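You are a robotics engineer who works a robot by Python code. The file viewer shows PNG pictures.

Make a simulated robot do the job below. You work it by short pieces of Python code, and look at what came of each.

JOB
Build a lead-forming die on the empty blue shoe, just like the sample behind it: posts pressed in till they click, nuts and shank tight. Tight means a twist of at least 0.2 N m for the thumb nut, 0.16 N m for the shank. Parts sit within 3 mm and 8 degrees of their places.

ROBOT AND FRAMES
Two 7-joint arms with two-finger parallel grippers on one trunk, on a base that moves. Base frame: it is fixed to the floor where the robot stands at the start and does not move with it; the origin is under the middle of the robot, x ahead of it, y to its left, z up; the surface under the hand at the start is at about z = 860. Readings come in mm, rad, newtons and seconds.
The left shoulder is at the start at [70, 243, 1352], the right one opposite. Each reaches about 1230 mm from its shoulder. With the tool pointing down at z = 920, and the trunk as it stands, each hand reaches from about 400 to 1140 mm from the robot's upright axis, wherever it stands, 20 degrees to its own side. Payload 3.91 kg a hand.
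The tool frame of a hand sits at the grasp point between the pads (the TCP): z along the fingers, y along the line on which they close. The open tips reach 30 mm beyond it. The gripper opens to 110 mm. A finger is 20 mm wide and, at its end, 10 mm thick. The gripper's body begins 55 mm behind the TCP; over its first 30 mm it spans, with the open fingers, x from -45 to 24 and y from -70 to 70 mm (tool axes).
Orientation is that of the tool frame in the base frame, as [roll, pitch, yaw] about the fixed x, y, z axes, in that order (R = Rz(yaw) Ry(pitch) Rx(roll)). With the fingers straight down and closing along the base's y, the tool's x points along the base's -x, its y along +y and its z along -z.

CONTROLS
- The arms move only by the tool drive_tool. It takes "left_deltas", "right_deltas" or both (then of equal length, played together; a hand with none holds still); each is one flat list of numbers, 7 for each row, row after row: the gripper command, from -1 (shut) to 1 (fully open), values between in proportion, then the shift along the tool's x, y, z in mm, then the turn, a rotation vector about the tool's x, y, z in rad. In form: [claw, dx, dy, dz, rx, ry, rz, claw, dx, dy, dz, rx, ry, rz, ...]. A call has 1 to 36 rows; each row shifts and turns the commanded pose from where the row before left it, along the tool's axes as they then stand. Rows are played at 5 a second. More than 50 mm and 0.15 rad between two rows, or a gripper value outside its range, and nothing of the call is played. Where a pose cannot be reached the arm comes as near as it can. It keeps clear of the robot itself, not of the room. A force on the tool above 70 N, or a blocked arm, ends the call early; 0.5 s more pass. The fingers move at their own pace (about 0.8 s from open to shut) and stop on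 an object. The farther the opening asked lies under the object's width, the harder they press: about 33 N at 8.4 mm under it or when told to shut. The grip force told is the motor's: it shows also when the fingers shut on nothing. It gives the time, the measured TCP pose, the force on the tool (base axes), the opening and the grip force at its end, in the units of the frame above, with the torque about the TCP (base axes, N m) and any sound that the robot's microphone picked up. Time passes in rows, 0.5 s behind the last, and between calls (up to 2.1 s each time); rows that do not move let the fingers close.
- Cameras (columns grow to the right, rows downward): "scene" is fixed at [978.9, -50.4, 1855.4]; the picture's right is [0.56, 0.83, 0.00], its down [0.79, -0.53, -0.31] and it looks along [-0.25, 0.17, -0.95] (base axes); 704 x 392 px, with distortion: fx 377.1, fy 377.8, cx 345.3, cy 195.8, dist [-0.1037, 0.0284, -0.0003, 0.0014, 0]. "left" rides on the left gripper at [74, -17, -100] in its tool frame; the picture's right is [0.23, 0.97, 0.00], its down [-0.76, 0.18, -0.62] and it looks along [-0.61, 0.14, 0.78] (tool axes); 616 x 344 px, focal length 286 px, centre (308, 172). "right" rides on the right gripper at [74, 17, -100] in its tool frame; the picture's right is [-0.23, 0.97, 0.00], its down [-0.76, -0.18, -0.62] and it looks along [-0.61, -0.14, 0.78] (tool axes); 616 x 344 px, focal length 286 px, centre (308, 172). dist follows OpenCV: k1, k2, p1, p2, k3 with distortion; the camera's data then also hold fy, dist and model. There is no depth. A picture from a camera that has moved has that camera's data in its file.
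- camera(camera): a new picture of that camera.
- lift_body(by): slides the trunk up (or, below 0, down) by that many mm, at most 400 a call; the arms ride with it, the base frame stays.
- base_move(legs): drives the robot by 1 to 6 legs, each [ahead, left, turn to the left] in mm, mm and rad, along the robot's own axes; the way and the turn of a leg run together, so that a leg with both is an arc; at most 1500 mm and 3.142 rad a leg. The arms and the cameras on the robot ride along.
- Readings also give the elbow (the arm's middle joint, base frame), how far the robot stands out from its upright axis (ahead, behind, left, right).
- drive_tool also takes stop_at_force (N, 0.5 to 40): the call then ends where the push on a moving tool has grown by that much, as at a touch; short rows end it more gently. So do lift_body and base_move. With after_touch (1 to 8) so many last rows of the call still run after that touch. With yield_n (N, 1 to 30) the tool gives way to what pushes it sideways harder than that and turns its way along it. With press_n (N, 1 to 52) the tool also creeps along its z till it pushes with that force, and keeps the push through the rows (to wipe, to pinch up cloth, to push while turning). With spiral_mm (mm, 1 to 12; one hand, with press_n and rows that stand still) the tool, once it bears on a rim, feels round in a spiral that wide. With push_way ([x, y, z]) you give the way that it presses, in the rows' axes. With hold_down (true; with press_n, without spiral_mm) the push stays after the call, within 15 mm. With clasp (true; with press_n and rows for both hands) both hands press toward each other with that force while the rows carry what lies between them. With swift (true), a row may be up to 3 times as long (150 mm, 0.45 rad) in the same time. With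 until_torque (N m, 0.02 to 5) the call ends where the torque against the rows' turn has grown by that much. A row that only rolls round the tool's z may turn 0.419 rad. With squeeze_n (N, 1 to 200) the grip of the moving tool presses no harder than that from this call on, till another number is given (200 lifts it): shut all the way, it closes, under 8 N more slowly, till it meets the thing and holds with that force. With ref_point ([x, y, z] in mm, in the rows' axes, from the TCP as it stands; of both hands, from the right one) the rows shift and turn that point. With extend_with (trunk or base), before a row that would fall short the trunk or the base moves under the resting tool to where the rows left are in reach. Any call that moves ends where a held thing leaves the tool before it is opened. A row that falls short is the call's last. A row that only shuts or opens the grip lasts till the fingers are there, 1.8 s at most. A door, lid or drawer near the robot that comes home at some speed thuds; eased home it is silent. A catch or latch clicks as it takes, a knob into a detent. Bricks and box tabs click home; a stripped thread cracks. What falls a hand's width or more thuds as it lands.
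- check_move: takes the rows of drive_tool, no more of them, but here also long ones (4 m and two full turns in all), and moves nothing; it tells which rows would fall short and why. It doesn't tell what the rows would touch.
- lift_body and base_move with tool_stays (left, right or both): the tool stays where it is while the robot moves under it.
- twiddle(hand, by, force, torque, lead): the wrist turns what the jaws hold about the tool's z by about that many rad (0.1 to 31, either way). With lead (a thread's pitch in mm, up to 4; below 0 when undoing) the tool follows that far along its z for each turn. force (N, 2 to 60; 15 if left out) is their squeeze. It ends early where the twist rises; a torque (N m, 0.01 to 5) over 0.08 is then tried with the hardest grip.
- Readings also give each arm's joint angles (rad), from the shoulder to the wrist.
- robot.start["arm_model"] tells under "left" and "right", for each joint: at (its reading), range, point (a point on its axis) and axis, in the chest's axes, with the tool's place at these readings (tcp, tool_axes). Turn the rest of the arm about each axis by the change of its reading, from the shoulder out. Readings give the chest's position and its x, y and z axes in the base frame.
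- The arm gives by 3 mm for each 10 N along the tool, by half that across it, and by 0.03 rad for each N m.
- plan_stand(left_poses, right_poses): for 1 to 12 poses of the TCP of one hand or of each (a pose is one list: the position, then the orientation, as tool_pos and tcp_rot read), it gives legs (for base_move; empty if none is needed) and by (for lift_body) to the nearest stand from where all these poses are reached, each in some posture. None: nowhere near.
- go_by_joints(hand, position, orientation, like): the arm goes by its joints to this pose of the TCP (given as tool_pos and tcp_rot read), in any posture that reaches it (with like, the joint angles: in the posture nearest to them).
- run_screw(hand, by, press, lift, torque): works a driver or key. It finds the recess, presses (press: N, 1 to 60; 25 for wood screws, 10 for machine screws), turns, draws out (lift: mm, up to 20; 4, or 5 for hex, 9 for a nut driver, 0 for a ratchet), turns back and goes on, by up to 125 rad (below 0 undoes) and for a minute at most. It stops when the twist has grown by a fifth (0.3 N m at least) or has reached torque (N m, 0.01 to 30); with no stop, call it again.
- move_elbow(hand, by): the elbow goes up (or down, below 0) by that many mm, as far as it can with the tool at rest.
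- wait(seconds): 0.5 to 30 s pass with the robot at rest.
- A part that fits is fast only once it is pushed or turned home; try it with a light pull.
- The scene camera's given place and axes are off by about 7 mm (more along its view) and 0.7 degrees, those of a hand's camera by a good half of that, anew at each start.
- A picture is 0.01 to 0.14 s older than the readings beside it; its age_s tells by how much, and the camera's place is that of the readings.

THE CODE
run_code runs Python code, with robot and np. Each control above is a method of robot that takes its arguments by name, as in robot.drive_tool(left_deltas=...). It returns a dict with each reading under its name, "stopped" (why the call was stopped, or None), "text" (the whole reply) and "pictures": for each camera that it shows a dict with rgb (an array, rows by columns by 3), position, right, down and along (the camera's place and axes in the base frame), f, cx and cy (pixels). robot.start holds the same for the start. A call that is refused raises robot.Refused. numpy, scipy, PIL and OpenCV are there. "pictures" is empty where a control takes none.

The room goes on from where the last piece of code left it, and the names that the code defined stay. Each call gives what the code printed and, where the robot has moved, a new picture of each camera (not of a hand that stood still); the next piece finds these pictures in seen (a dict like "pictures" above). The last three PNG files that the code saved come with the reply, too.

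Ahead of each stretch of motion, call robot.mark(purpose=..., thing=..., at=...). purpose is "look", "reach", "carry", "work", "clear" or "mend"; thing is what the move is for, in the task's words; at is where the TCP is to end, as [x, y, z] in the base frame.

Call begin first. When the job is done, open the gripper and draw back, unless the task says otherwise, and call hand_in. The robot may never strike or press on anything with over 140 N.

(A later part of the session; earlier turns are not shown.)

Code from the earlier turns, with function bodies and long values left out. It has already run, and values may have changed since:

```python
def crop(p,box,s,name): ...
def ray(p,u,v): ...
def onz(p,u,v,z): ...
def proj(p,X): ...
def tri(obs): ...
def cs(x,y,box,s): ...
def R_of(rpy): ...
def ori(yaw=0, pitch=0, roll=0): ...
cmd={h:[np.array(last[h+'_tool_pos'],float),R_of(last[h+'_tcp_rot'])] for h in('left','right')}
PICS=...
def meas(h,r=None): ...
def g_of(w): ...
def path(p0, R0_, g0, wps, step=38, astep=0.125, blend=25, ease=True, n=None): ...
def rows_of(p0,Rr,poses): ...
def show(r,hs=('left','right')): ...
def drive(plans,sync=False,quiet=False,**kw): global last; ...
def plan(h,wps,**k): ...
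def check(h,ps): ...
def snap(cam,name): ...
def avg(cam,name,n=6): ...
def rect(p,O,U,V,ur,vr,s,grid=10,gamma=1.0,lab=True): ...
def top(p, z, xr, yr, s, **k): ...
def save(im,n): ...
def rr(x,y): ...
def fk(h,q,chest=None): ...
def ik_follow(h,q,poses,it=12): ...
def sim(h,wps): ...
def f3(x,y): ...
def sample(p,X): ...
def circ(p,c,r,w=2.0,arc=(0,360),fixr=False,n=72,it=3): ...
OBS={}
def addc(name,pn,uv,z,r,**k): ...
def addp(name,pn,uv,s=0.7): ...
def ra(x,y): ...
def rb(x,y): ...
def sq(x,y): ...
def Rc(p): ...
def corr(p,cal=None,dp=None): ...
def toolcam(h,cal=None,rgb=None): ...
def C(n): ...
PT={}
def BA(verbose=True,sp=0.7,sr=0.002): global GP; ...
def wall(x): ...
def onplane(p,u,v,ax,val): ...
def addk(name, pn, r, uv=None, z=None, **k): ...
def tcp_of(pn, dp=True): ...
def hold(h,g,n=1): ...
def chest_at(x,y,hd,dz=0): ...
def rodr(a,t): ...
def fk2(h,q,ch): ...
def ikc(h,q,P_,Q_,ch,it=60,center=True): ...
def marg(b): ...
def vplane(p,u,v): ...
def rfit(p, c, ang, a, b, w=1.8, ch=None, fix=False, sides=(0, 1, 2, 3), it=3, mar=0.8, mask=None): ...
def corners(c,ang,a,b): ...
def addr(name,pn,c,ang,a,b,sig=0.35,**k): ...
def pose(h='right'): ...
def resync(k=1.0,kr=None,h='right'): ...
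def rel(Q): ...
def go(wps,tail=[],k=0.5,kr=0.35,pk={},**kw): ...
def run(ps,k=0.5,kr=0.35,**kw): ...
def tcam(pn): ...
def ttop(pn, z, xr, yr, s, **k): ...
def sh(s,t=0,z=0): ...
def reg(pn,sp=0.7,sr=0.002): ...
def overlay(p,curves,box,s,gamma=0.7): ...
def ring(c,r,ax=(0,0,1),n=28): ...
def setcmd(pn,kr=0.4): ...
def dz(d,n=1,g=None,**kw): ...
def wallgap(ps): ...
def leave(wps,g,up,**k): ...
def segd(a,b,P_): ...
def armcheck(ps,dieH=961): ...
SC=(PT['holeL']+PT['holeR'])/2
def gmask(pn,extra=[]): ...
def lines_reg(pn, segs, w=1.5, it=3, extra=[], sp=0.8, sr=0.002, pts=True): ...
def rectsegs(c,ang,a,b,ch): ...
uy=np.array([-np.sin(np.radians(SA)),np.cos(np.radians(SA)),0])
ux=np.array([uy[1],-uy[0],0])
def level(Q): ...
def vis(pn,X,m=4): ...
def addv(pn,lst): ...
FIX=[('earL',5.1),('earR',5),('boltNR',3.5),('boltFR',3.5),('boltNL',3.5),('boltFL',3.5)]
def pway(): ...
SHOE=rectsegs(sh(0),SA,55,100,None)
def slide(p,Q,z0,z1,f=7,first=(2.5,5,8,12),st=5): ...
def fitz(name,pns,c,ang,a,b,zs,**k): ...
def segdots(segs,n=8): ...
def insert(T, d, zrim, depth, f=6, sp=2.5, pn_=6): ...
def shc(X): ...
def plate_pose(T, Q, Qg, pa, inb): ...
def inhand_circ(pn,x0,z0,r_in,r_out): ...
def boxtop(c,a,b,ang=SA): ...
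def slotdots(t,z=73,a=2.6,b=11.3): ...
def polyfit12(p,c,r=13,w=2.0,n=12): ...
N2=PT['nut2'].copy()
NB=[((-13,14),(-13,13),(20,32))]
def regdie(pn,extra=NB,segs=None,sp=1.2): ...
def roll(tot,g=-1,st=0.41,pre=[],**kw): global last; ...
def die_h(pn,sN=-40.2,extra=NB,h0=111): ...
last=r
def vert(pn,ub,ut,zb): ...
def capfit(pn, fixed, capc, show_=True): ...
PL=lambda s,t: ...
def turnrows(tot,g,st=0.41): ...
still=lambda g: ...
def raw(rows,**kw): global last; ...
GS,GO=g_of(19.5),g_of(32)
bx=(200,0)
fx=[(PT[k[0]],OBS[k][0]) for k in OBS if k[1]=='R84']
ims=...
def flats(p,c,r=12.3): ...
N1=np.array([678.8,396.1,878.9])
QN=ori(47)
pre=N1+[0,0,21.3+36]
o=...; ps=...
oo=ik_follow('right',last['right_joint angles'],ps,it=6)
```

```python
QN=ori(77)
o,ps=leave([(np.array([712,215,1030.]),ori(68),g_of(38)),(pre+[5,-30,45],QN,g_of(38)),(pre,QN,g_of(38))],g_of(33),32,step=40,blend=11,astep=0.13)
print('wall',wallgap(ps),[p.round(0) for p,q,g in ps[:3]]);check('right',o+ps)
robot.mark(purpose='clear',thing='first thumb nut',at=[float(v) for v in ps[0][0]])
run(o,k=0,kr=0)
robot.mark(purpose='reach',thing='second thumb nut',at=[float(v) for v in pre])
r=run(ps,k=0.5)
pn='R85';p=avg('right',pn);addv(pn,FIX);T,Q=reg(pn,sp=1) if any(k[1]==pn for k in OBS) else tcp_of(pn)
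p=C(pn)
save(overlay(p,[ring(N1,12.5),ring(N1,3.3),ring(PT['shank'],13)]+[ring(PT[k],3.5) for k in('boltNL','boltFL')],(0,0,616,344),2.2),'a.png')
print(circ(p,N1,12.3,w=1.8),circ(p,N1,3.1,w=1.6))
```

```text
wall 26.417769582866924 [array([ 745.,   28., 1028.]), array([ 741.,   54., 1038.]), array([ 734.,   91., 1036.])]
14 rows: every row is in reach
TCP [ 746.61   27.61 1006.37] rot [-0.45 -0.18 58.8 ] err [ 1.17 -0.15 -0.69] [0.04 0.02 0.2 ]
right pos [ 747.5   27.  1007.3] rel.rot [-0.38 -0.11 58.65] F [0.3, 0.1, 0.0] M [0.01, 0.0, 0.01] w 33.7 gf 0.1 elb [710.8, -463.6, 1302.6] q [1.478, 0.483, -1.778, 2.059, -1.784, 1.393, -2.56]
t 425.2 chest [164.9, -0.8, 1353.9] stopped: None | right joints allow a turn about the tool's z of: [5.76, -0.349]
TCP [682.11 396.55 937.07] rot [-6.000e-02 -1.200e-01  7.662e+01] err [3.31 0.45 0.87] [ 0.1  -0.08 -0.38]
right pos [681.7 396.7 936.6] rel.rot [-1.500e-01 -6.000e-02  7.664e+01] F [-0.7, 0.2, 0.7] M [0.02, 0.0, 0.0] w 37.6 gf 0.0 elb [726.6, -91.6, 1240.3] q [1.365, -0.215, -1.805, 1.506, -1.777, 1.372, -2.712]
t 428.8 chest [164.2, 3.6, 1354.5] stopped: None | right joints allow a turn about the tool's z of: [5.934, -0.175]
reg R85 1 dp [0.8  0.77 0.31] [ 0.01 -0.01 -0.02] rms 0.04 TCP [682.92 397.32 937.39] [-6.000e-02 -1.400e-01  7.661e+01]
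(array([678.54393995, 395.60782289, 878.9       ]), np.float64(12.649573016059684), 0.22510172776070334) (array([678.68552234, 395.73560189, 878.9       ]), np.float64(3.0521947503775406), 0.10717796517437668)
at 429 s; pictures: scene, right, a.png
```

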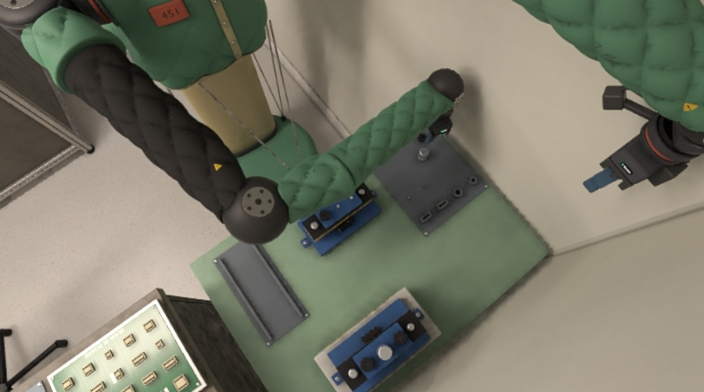

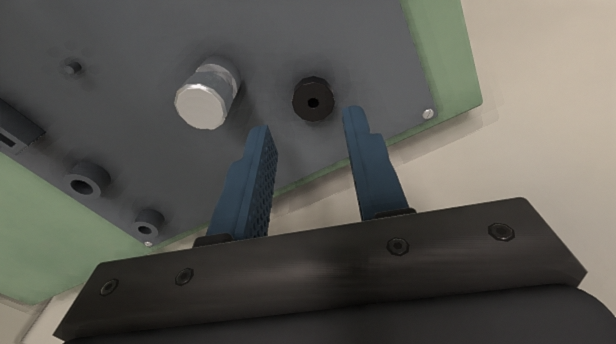

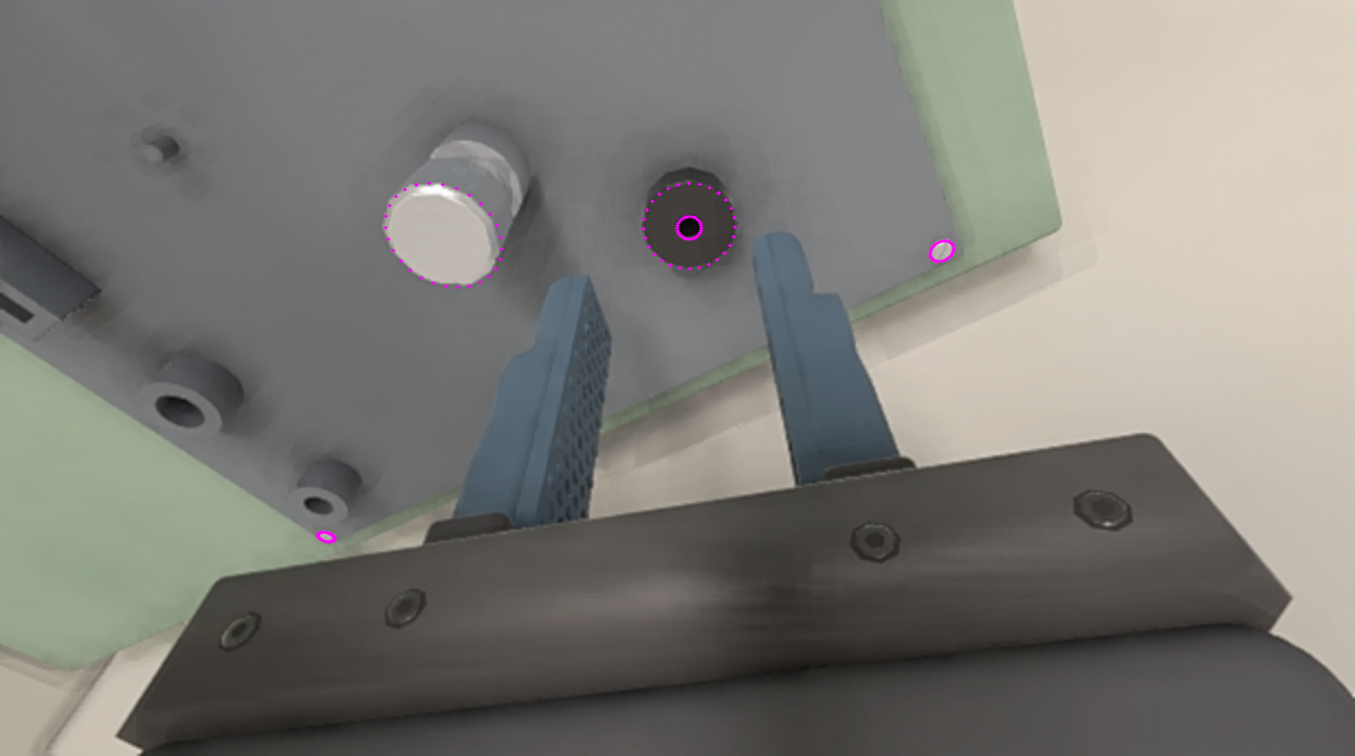

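```python
c=np.array([678.65,395.7,878.9])
cmd['right'][0]=0.45*cmd['right'][0]+0.55*T
tg=c+[0,0,21.0]
robot.mark(purpose='reach',thing='second thumb nut',at=[float(v) for v in tg])
r=go([(tg+[0,0,16],QN,g_of(36)),(tg,QN,g_of(35))],tail=[-1],pk=dict(step=20,blend=6),k=0.5)
pn='R86';p=avg('right',pn);addv(pn,FIX);T,Q=reg(pn,sp=1) if any(k[1]==pn for k in OBS) else tcp_of(pn)
tc=tcam(pn);zt=T[2]-878.9
print(zt,Q.inv().apply(c-T).round(2),circ(tc,[0,0,zt],3.1,w=1.6))
save((255*(ttop(pn,zt,(-20,25),(-20,20),14)/255.)**0.6).astype(np.uint8),'b.png')
```

```text
TCP [679.76 395.77 898.06] rot [3.00e-02 2.60e-01 7.65e+01] err [ 1.11  0.07 -1.84] [-0.25  0.09 -0.5 ]
right pos [680.5 395.  898.5] rel.rot [-3.000e-02  2.300e-01  7.658e+01] F [-0.2, -0.7, 0.2] M [0.02, 0.0, -0.03] w 23.3 gf 33.5 elb [719.3, -89.3, 1219.3] q [1.328, -0.222, -1.845, 1.475, -1.801, 1.339, -2.719]
t 430.4 chest [164.1, 3.5, 1354.5] stopped: None | right joints allow a turn about the tool's z of: [5.76, -0.175]
reg R86 1 dp [0.28 0.38 0.26] [ 0.01  0.   -0.01] rms 0.02 TCP [680.03 396.15 898.32] [3.000e-02 2.500e-01 7.649e+01]
19.42376930938849 [ 0.67  1.23 19.43] (array([5.43648276e-01, 1.60749207e-02, 1.94237693e+01]), np.float64(3.0826218691328555), 0.10215433360918658)
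at 430 s; pictures: scene, right, b.png
```

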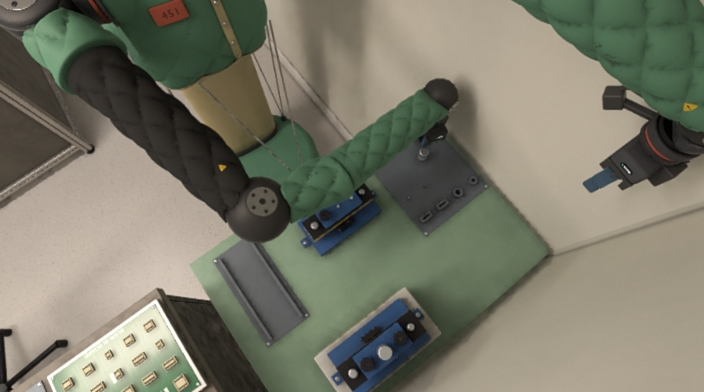

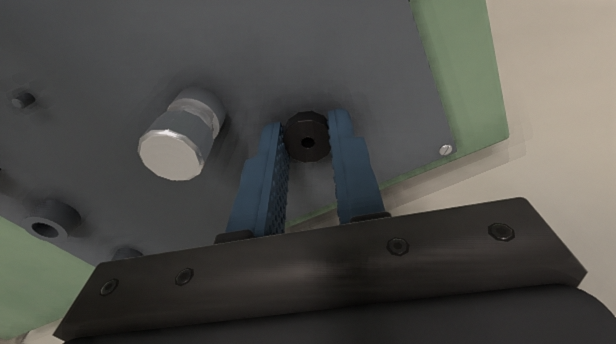

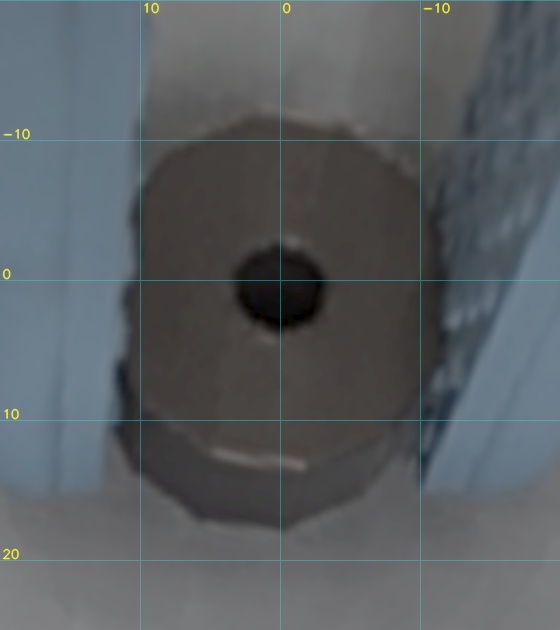

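```python
inn=np.array([0.5,0,35.5]);QS=ori(70)
STL=sh(39.8,0.1,104.7);STR=sh(-40.2,0.1,104.7)
tgt=STL+[0,0,7.5]-QS.apply(inn);print(tgt)
p0=cmd['right'][0]
ps=plan('right',[(p0+[0,0,52],None),(p0+[12,-70,135],ori(75)),(tgt+[-5,26,10],ori(71)),(tgt,QS)],step=38,blend=20,astep=0.135)
print('wall',wallgap(ps));check('right',ps)
robot.mark(purpose='carry',thing='second thumb nut',at=[float(v) for v in tgt])
r=run(ps,k=0.5)
pn='R87';p=avg('right',pn);T,Q=tcp_of(pn);p=C(pn)
crop(p,(0,0,616,344),2.2,'a.png');save(overlay(p,[ring(STL,2.2),ring(STL-[0,0,12.5],3)],(200,0,420,200),5.5,gamma=0.55),'b.png')
```

```text
[ 743.02058653  109.30198748 1025.93331937]
wall 26.603635992463182
12 rows: every row is in reach
TCP [ 744.18  108.44 1023.12] rot [ 0.19 -0.22 70.16] err [ 1.16 -0.86 -2.81] [0.27 0.11 0.16]
right pos [ 743.1  107.8 1023.5] rel.rot [ 2.100e-01 -6.000e-02  7.011e+01] F [-0.3, -0.5, -1.2] M [0.02, -0.01, -0.01] w 23.3 gf 33.4 elb [741.2, -385.1, 1306.3] q [1.487, 0.335, -1.752, 1.981, -1.737, 1.408, -2.702]
t 433.8 chest [164.9, -0.9, 1355.4] stopped: None | right joints allow a turn about the tool's z of: [5.934, -0.175]
at 434 s; pictures: scene, right, a.png, b.png
```

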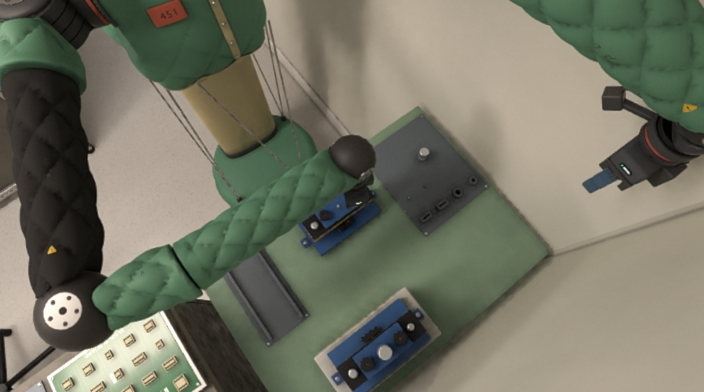

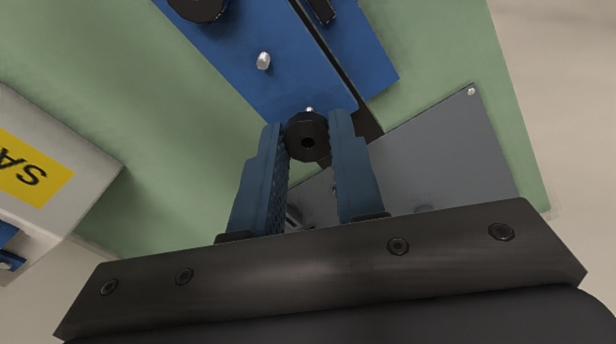

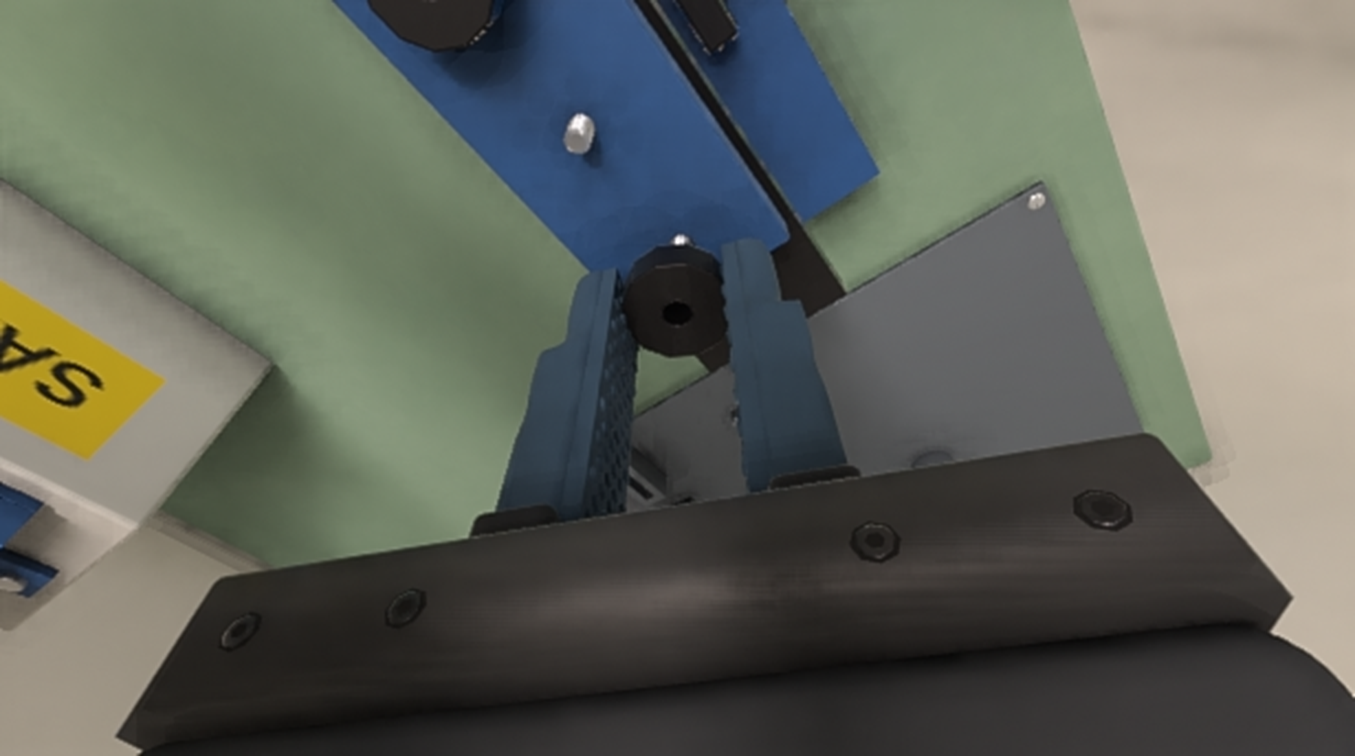

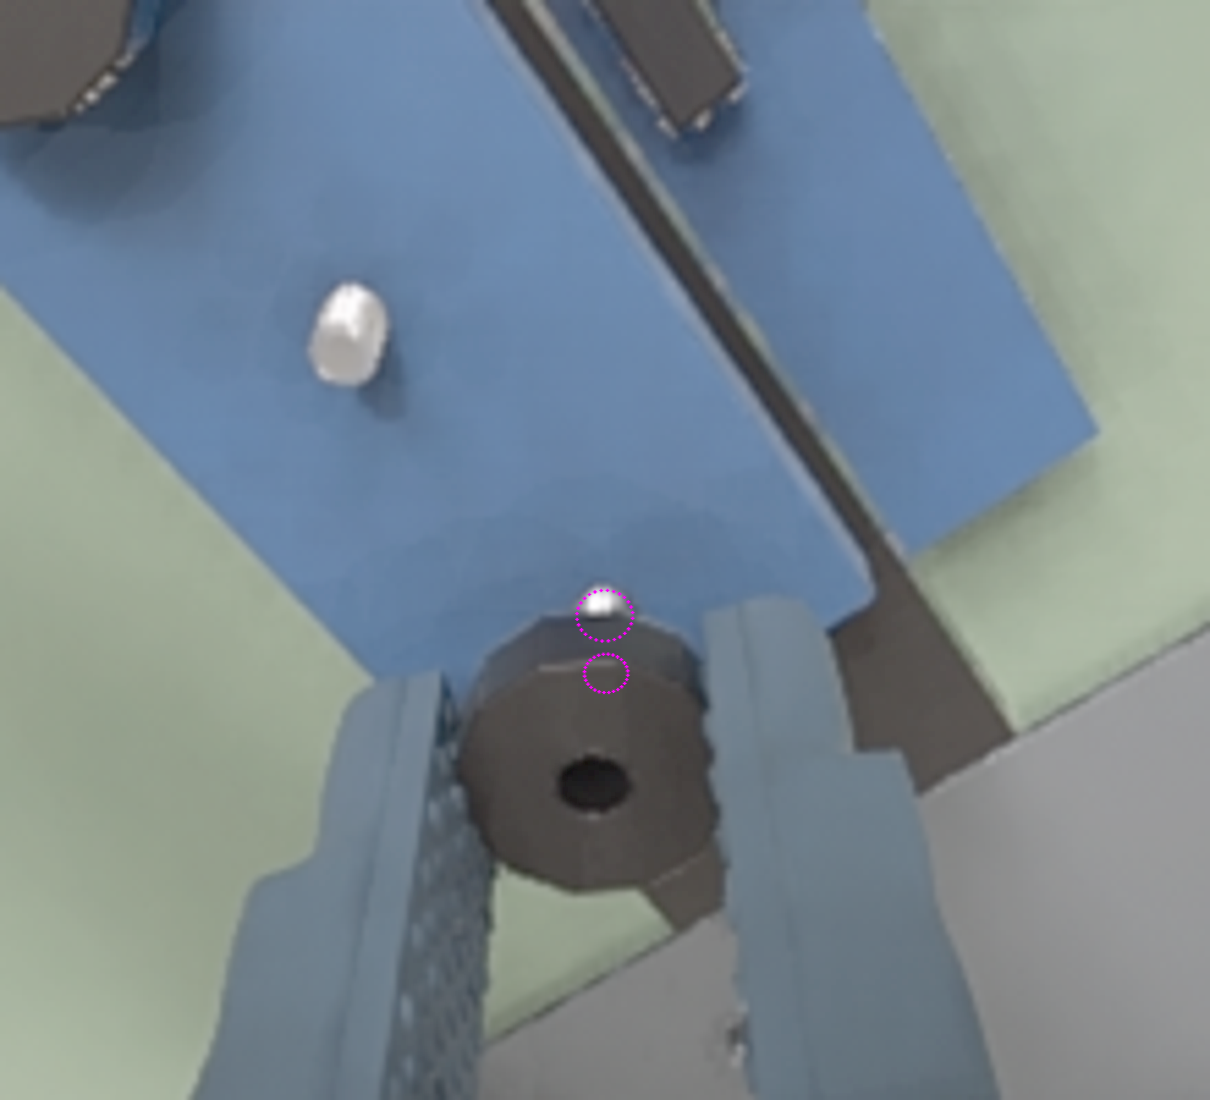

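```python
bx=(200,0)
PT['plNL']=PL(93.5,-27);PT['plFL']=PL(93.5,27)
addv(pn,[('boltNR',3.5)]);addp('shoeNL',pn,cs(1101,432,bx,5.5),0.6);addp('plNL',pn,cs(1017,735,bx,5.5),0.6);addp('plFL',pn,cs(678,932,bx,5.5),0.6)
T,Q=lines_reg(pn,[SHOE[1]],sp=1.2,w=2.5,extra=NB);p=C(pn)
print('res',[(k[0],(proj(p,PT[k[0]])[0]-OBS[k][0]).round(2)) for k in OBS if k[1]==pn])
h=circ(tcam(pn),[0.5,0,19.4],3.1,w=1.3);print(h);inn=np.array([h[0][0],h[0][1],35.5])
cur=shc(T+Q.apply(inn));print('nut',cur)
e=onz(p,*cs(603,585,bx,5.5),SC[2]+92.2);v=(e-p['position'])*[1,1,0];v/=np.linalg.norm(v);print('stud base from its rim',shc(e+3*v))
e=onz(C('R76'),*cs(565,390,(230,50),7),SC[2]+92.2);v=(e-C('R76')['position'])*[1,1,0];v/=np.linalg.norm(v);print('same for right stud',shc(e+3*v))
print('centre stud top',shc(onz(p,*cs(343,360,bx,5.5),SC[2]+103.5)))
```

```text
lreg R87 23 4 dp [-0.49 -0.27  0.07] [-0.01 -0.03 -0.02] edge rms mm 0.12 TCP [ 743.68  108.17 1023.19] [ 0.16 -0.22 70.14]
res [('boltNR', array([-0.2,  0. ])), ('shoeNL', array([-0.01,  0.06])), ('plNL', array([ 0.84, -0.25])), ('plFL', array([-0.12,  0.27]))]
(array([6.18012072e-01, 1.47967283e-02, 1.94000000e+01]), np.float64(3.110051330432267), 0.10795881765664654)
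nut [ 38.68   0.59 109.46]
stud base from its rim [39.03 -0.61 92.2 ]
same for right stud [-40.67  -0.4   92.2 ]
centre stud top [  0.65  -0.18 103.5 ]
at 434 s; pictures: none, as the robot has not moved
```

```python
d=0.75*((39.7-cur[0])*uy+(0.05-cur[1])*ux);print(d)
cmd['right'][0]=T.copy();Qc=cmd['right'][1]
robot.mark(purpose='carry',thing='second thumb nut',at=[float(T[0]+d[0]),float(T[1]+d[1]),1011.0])
r=slide(T+d,Qc,T[2],1008,f=3.5,first=(1.5,3.5,5.5),st=2)
pn='R88';p=avg('right',pn);T,Q=regdie(pn,segs=[SHOE[1]]);p=C(pn)
print('nut',shc(T+Q.apply(inn)),circ(tcam(pn),[0.5,0,19.4],3.1,w=1.3))
save(overlay(p,[ring(STL,2.2),ring(sh(0.3,-0.2,103.5),2.2)]+boxtop(PL(0,0),27,93.5),(200,0,420,200),5,gamma=0.55),'b.png')
```

```text
[-0.45455351  0.73663499  0.        ]
TCP [ 741.82  109.71 1013.42] rot [ 1.900e-01 -6.000e-02  7.022e+01] err [-1.41  0.81  5.42] [0.02 0.12 0.16]
right pos [ 742.8  108.3 1015.1] rel.rot [ 9.000e-02 -6.000e-02  7.011e+01] F [-1.0, -2.1, -1.0] M [-0.1, -0.03, 0.0] w 23.3 gf 33.0 elb [739.3, -384.2, 1299.6] q [1.478, 0.332, -1.761, 1.976, -1.751, 1.403, -2.698]
t 435.8 chest [164.9, -0.7, 1355.4] stopped: stopped in row 7 (right hand): the force on the tool changed by as much as was asked; the commanded pose now lies on the row's line, as far along as the tool got | right joints allow a turn about the tool's z of: [5.934, -0.175] / stopped in row 7 (right hand): the force on the tool changed by as much as was asked; the commanded pose now lies on the row's line, as far along as the tool got
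lreg R88 23 1 dp [1.19 0.5  0.  ] [ 0.01 -0.02 -0.03] edge rms mm 0.11 TCP [ 743.01  110.21 1013.42] [ 1.800e-01 -7.000e-02  7.019e+01]
nut [40.69  0.   99.68] (array([5.90065259e-01, 1.19903172e-02, 1.94000000e+01]), np.float64(3.1215664538969743), 0.11505547424296002)
at 436 s; pictures: scene, right, b.png
```

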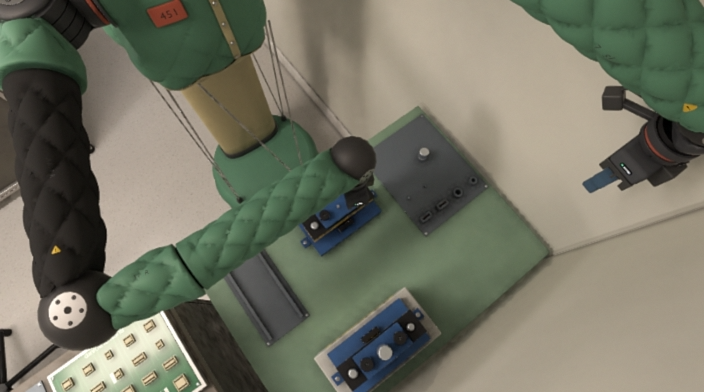

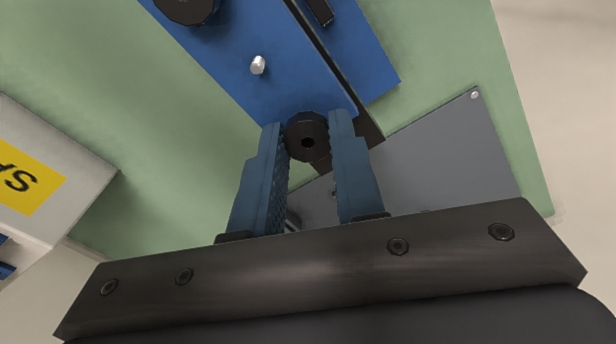

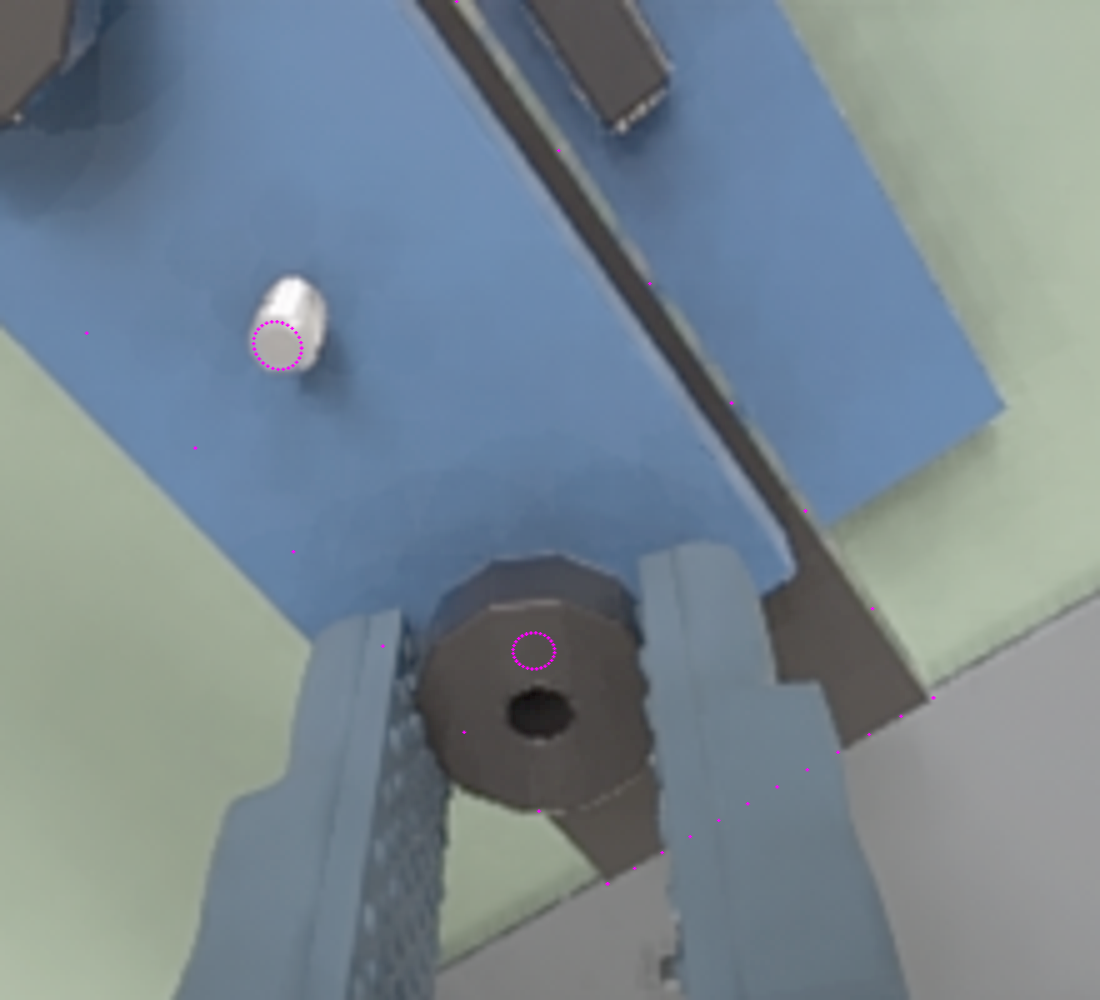

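```python
dl=Q.inv().apply(-0.6*uy)
robot.mark(purpose='work',thing='second thumb nut',at=[float(T[0]),float(T[1]-0.6),1010.0])
r=raw([-1,dl[0],dl[1],0,0,0,0]+turnrows(5.2,-1),press_n=5,until_torque=0.15,ref_point=[0.55,0,0])
armcheck(hold('right',-1,1))
pn='R89';p=avg('right',pn);T,Q=regdie(pn);p=C(pn)
print('nut',shc(T+Q.apply(inn)),circ(tcam(pn),[0.5,0,19.4],3.1,w=1.3))
save(overlay(p,[ring(sh(0.3,-0.2,103.5),2.2)]+boxtop(PL(0,0),27,93.5),(180,0,460,220),4.5,gamma=0.55),'b.png')
```

```text
pos [742.8, 109.4, 1009.8] F [-3.0, -0.6, -3.4] M [0.04, 0.12, -0.05] w 23.3 gf 32.6 elb [684.4, -383.3, 1111.3] q7 2.073 t 440.6 stopped in row 15 (right hand): the arm was blocked (forearm on something outside); the commanded pose is now the measured one the right forearm leant on something, up to 26 N / stops so far: 1
axis gap to cabinet/die [103. 215.] end elbow [ 684. -384. 1110.] q [ 1.07  0.33 -1.34  1.95 -2.01  1.78  2.05]
skip boltNR [632.8 220.1 863.3] 3.36 0.35
lreg R89 34 1 dp [1.37 0.72 4.2 ] [-0.02  0.99 -0.01] edge rms mm 0.74 TCP [ 744.86  109.24 1013.13] [  0.62  -0.59 149.6 ]
nut [39.6   2.12 99.4 ] (array([ 4.02780033e-01, -3.87831840e-03,  1.94000000e+01]), np.float64(3.1089633643264447), 0.13348722310533612)
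at 441 s; pictures: scene, right, b.png
```

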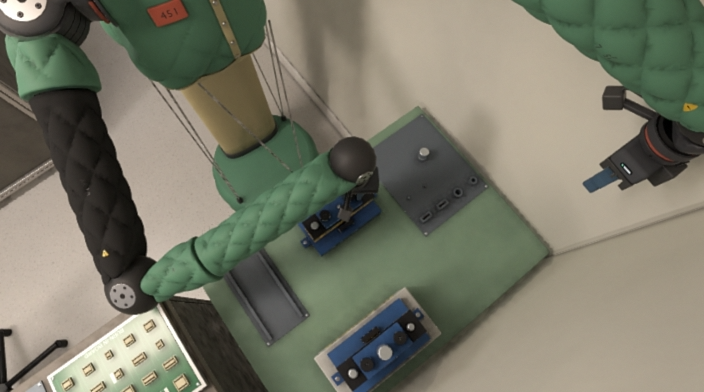

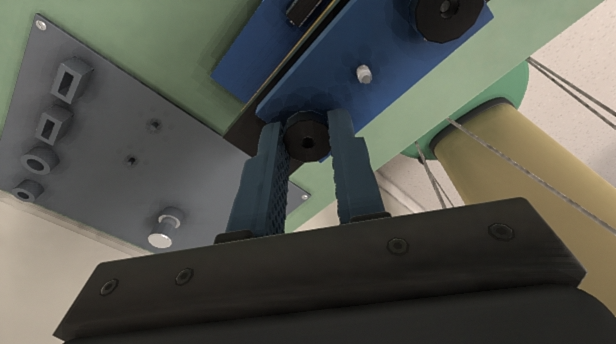

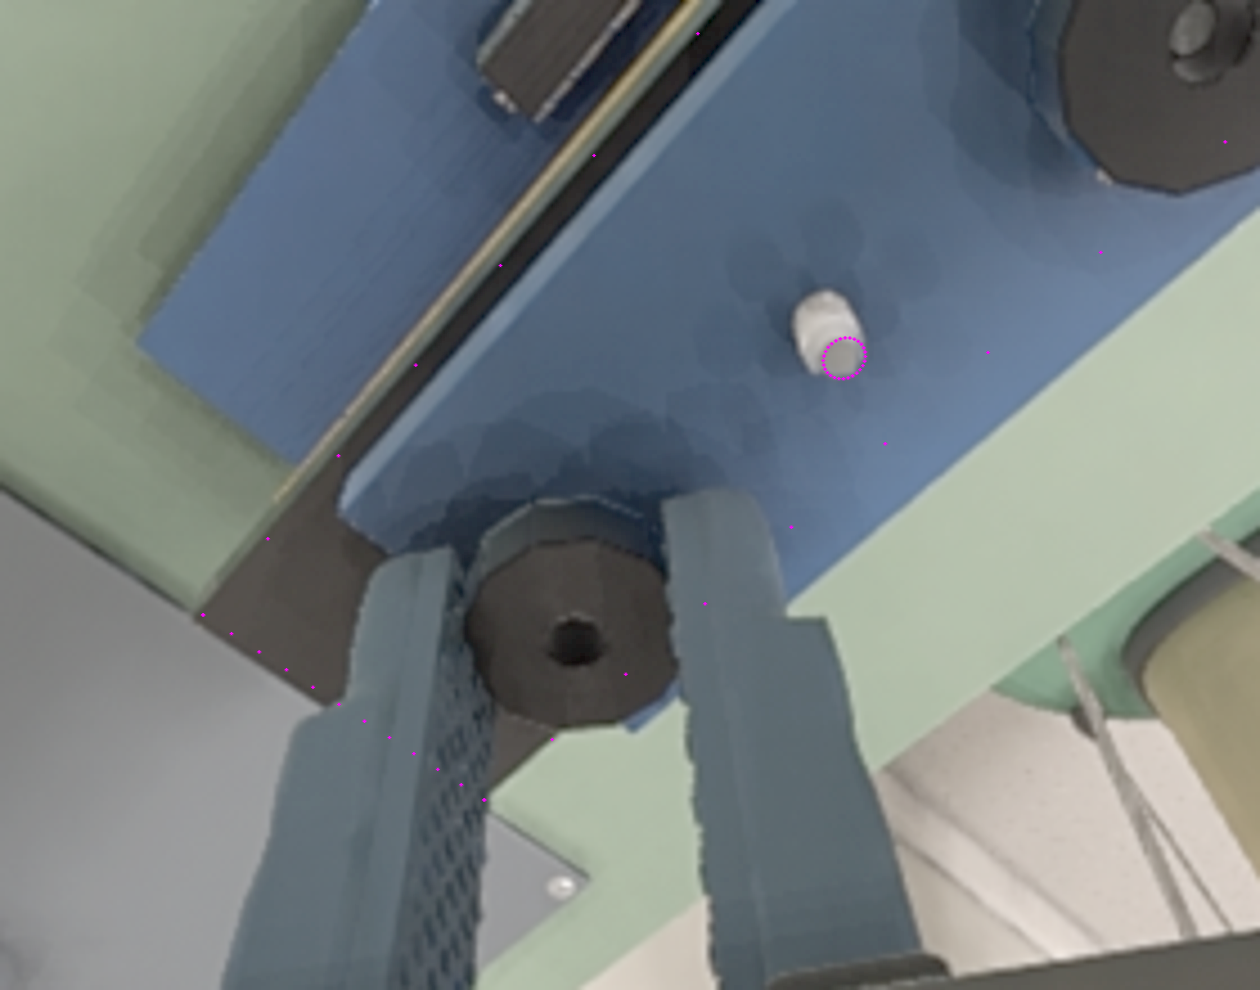

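```python
p=avg('scene','S10',n=6)
a=overlay(robot.start['pictures']['scene'],[],(20,230,280,392),2.6,gamma=0.6);b=overlay(p,[],(20,230,280,392),2.6,gamma=0.6);c_=overlay(PICS['S9'],[],(20,230,280,392),2.6,gamma=0.6)
save(np.vstack([np.hstack([a,b]),np.hstack([c_,c_*0])]),'a.png')
pts=fk('right',last['right_joint angles'])[2];print(np.round(pts+np.array(last['right_elbow'])-pts[3]))
print(last['text'])
```

```text
[[ 221. -158. 1356.]
 [ 221. -244. 1356.]
 [ 356. -296. 1282.]
 [ 684. -383. 1111.]
 [ 723. -225. 1131.]
 [ 731.  106. 1206.]
 [ 732.  106. 1151.]]
clock: 440.6
left_tool_pos: [1020.4, 396.4, 1337.6]
left_tcp_rot: [-3.134, -0.001, -3.14]
left_ft_force: [0.3, 0.9, 0.8]
left_moment: [0.01, 0.03, 0.01]
left_width: 40.3
left_grip_force: 0.1
left_joint angles: [2.337, -0.269, 2.466, 1.475, 0.709, 1.176, 2.468]
left_elbow: [618.2, 122.0, 1700.8]
right_tool_pos: [742.8, 109.4, 1009.8]
right_tcp_rot: [3.139, -0.004, -0.531]
right_ft_force: [-3.0, -0.6, -3.4]
right_moment: [0.04, 0.12, -0.05]
right_width: 23.3
right_grip_force: 32.6
right_joint angles: [1.068, 0.325, -1.344, 1.972, -2.007, 1.796, 2.073]
right_elbow: [684.4, -383.3, 1111.3]
right joints allow a turn about the tool's z of: [1.047, -5.061]
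the right forearm leant on something, up to 26 N
trunk travel left (down, up): [-801.0, 139.0]
robot x, y, heading: [150.0, 0.5, -0.001]
stands out: [937.0, 270.0, 463.0, 457.0]
chest position: [164.0, 0.9, 1355.5]
chest axes: [[0.9999, 0.0001, -0.0102], [-0.0001, 1.0, -0.0011], [0.0102, 0.0011, 0.9999]]
stops so far: 1
stopped in row 15 (right hand): the arm was blocked (forearm on something outside); the commanded pose is now the measured one
at 441 s; pictures: a.png
```

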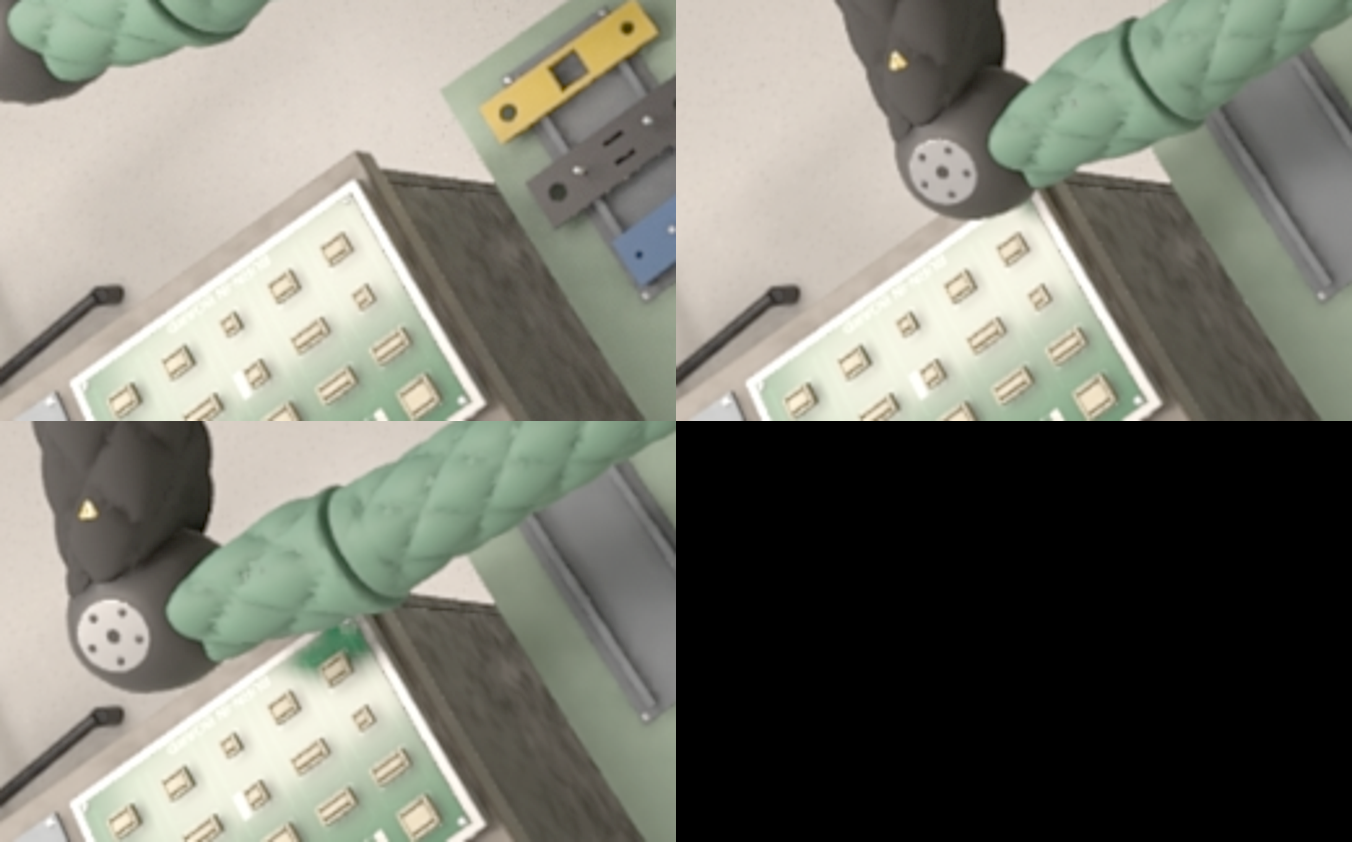

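```python
robot.mark(purpose='mend',thing='elbow clear of the cabinet',at=[742.8,109.4,1010.0])
r=raw(still(g_of(34)))
r=robot.move_elbow(hand='right',by=230);last=r;resync();show(r,('right',))
armcheck(hold('right',-1,1))
pn='R90';p=avg('right',pn);T,Q=tcp_of(pn);print(T,rel(Q));save(overlay(C(pn),[],(180,0,460,220),4.5,gamma=0.55),'b.png')
```

```text
pos [743.0, 109.1, 1010.2] F [-0.1, -1.3, -0.1] M [-0.04, 0.05, 0.0] w 34.6 gf 0.0 elb [684.4, -383.3, 1111.3] q7 2.072 t 441.4  the right forearm leant on something, up to 27 N / stops so far: 1
right pos [ 742.9  109.  1010.7] rel.rot [  0.15   0.23 149.58] F [-0.7, 0.5, 0.6] M [-0.01, 0.02, -0.03] w 34.6 gf 0.1 elb [747.0, -375.4, 1332.4] q [1.545, 0.314, -1.838, 1.974, -1.717, 1.332, 2.211]
t 443.4 chest [163.8, 0.2, 1354.7] stopped: None | the right forearm leant on something, up to 11 N / stops so far: 1
axis gap to cabinet/die [308. 239.] end elbow [ 746. -377. 1328.] q [ 1.54  0.32 -1.84  1.95 -1.71  1.33  2.18]
[ 742.51016553  108.42290523 1010.40097803] [1.3000e-01 2.0000e-01 1.4961e+02]
at 443 s; pictures: scene, right, b.png
```

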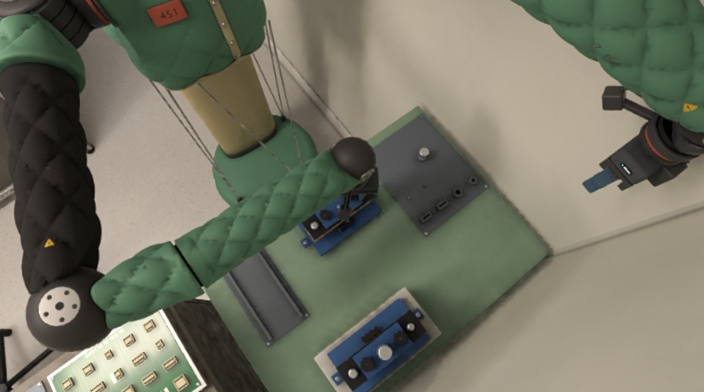

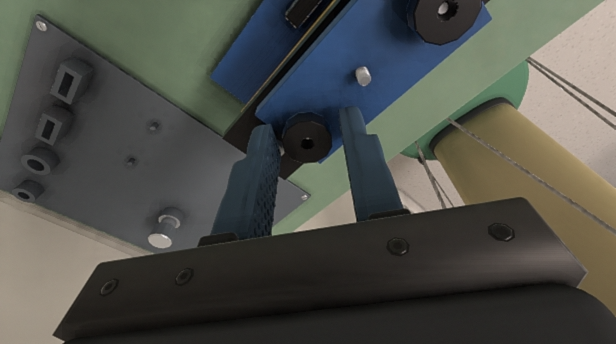

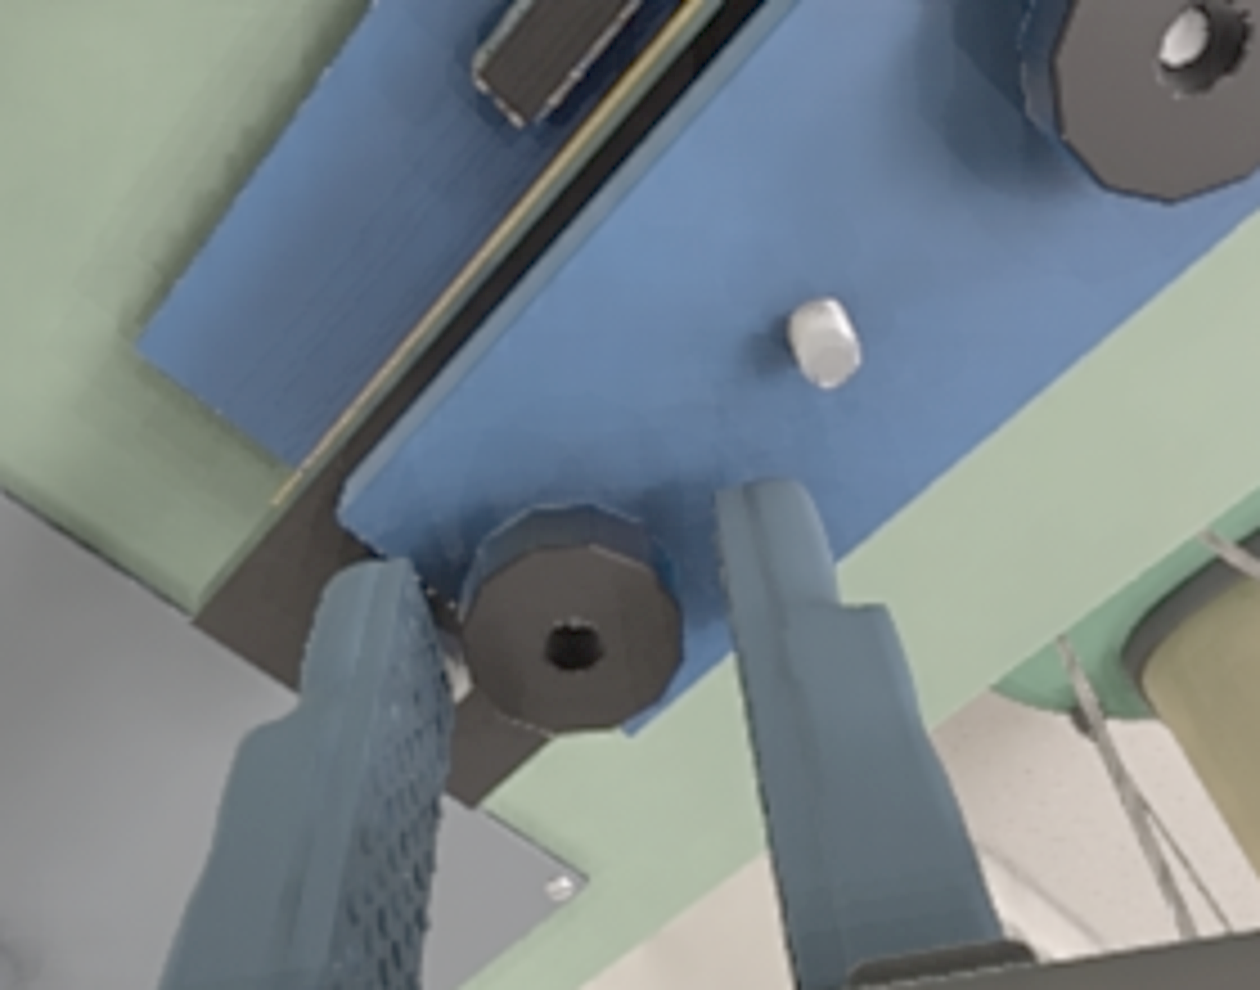

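```python
GS=g_of(20.8)
robot.mark(purpose='work',thing='second thumb nut',at=[742.7,108.9,1006.5])
done=0
for i in range(4):
    r=raw([GO,0,0,0.6,0,0,0]+turnrows(-4.7,GO)+still(GO)+still(GS))
    if r['stopped']: break
    r=raw(turnrows(4.7,GS),until_torque=0.1);done+=4.7
    if r['stopped'] or r['right_elbow'][2]<1270: break
pn='R91';p=avg('right',pn);T,Q=tcp_of(pn);print(done,T,rel(Q));save(overlay(C(pn),[],(180,0,460,220),4.5,gamma=0.55),'b.png')
```

```text
pos [742.5, 108.9, 1010.2] F [0.2, -0.4, 1.9] M [0.0, -0.03, 0.03] w 23.8 gf 10.9 elb [751.2, -352.2, 1399.9] q7 -2.468 t 447.1  stops so far: 1
pos [744.1, 109.5, 1008.6] F [1.1, -1.2, -2.3] M [0.03, -0.08, 0.0] w 23.7 gf 11.3 elb [748.5, -376.1, 1337.1] q7 2.211 t 450.8  stops so far: 1
pos [743.0, 108.4, 1011.1] F [-0.7, 0.0, 0.2] M [0.01, -0.03, 0.04] w 23.8 gf 10.3 elb [750.0, -354.3, 1397.4] q7 -2.477 t 454.8  stops so far: 1
pos [741.7, 109.4, 1009.6] F [0.2, 1.6, 0.7] M [0.03, -0.04, 0.05] w 23.8 gf 9.9 elb [747.8, -371.3, 1333.8] q7 2.213 t 457.8  stops so far: 1
pos [741.1, 108.0, 1009.8] F [1.1, -0.2, 0.7] M [0.05, 0.05, 0.01] w 23.8 gf 10.3 elb [748.0, -355.0, 1397.4] q7 -2.477 t 461.9  stops so far: 1
pos [741.3, 107.7, 1009.3] F [0.8, 1.2, 0.8] M [0.05, 0.01, 0.03] w 23.8 gf 10.0 elb [744.4, -375.6, 1334.9] q7 2.213 t 464.9  stops so far: 1
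pos [743.0, 109.2, 1009.5] F [-0.5, 0.3, 2.0] M [0.04, 0.0, 0.05] w 23.8 gf 10.1 elb [747.5, -352.3, 1397.9] q7 -2.471 t 469.2  stops so far: 1
pos [741.9, 108.7, 1008.8] F [-1.8, 1.7, -0.9] M [0.06, 0.04, 0.04] w 23.8 gf 9.6 elb [747.1, -376.4, 1337.3] q7 2.215 t 472.2  stops so far: 1
18.8 [ 742.37653545  108.04074852 1008.33496854] [  0.23   0.15 149.68]
at 472 s; pictures: scene, right, b.png
```

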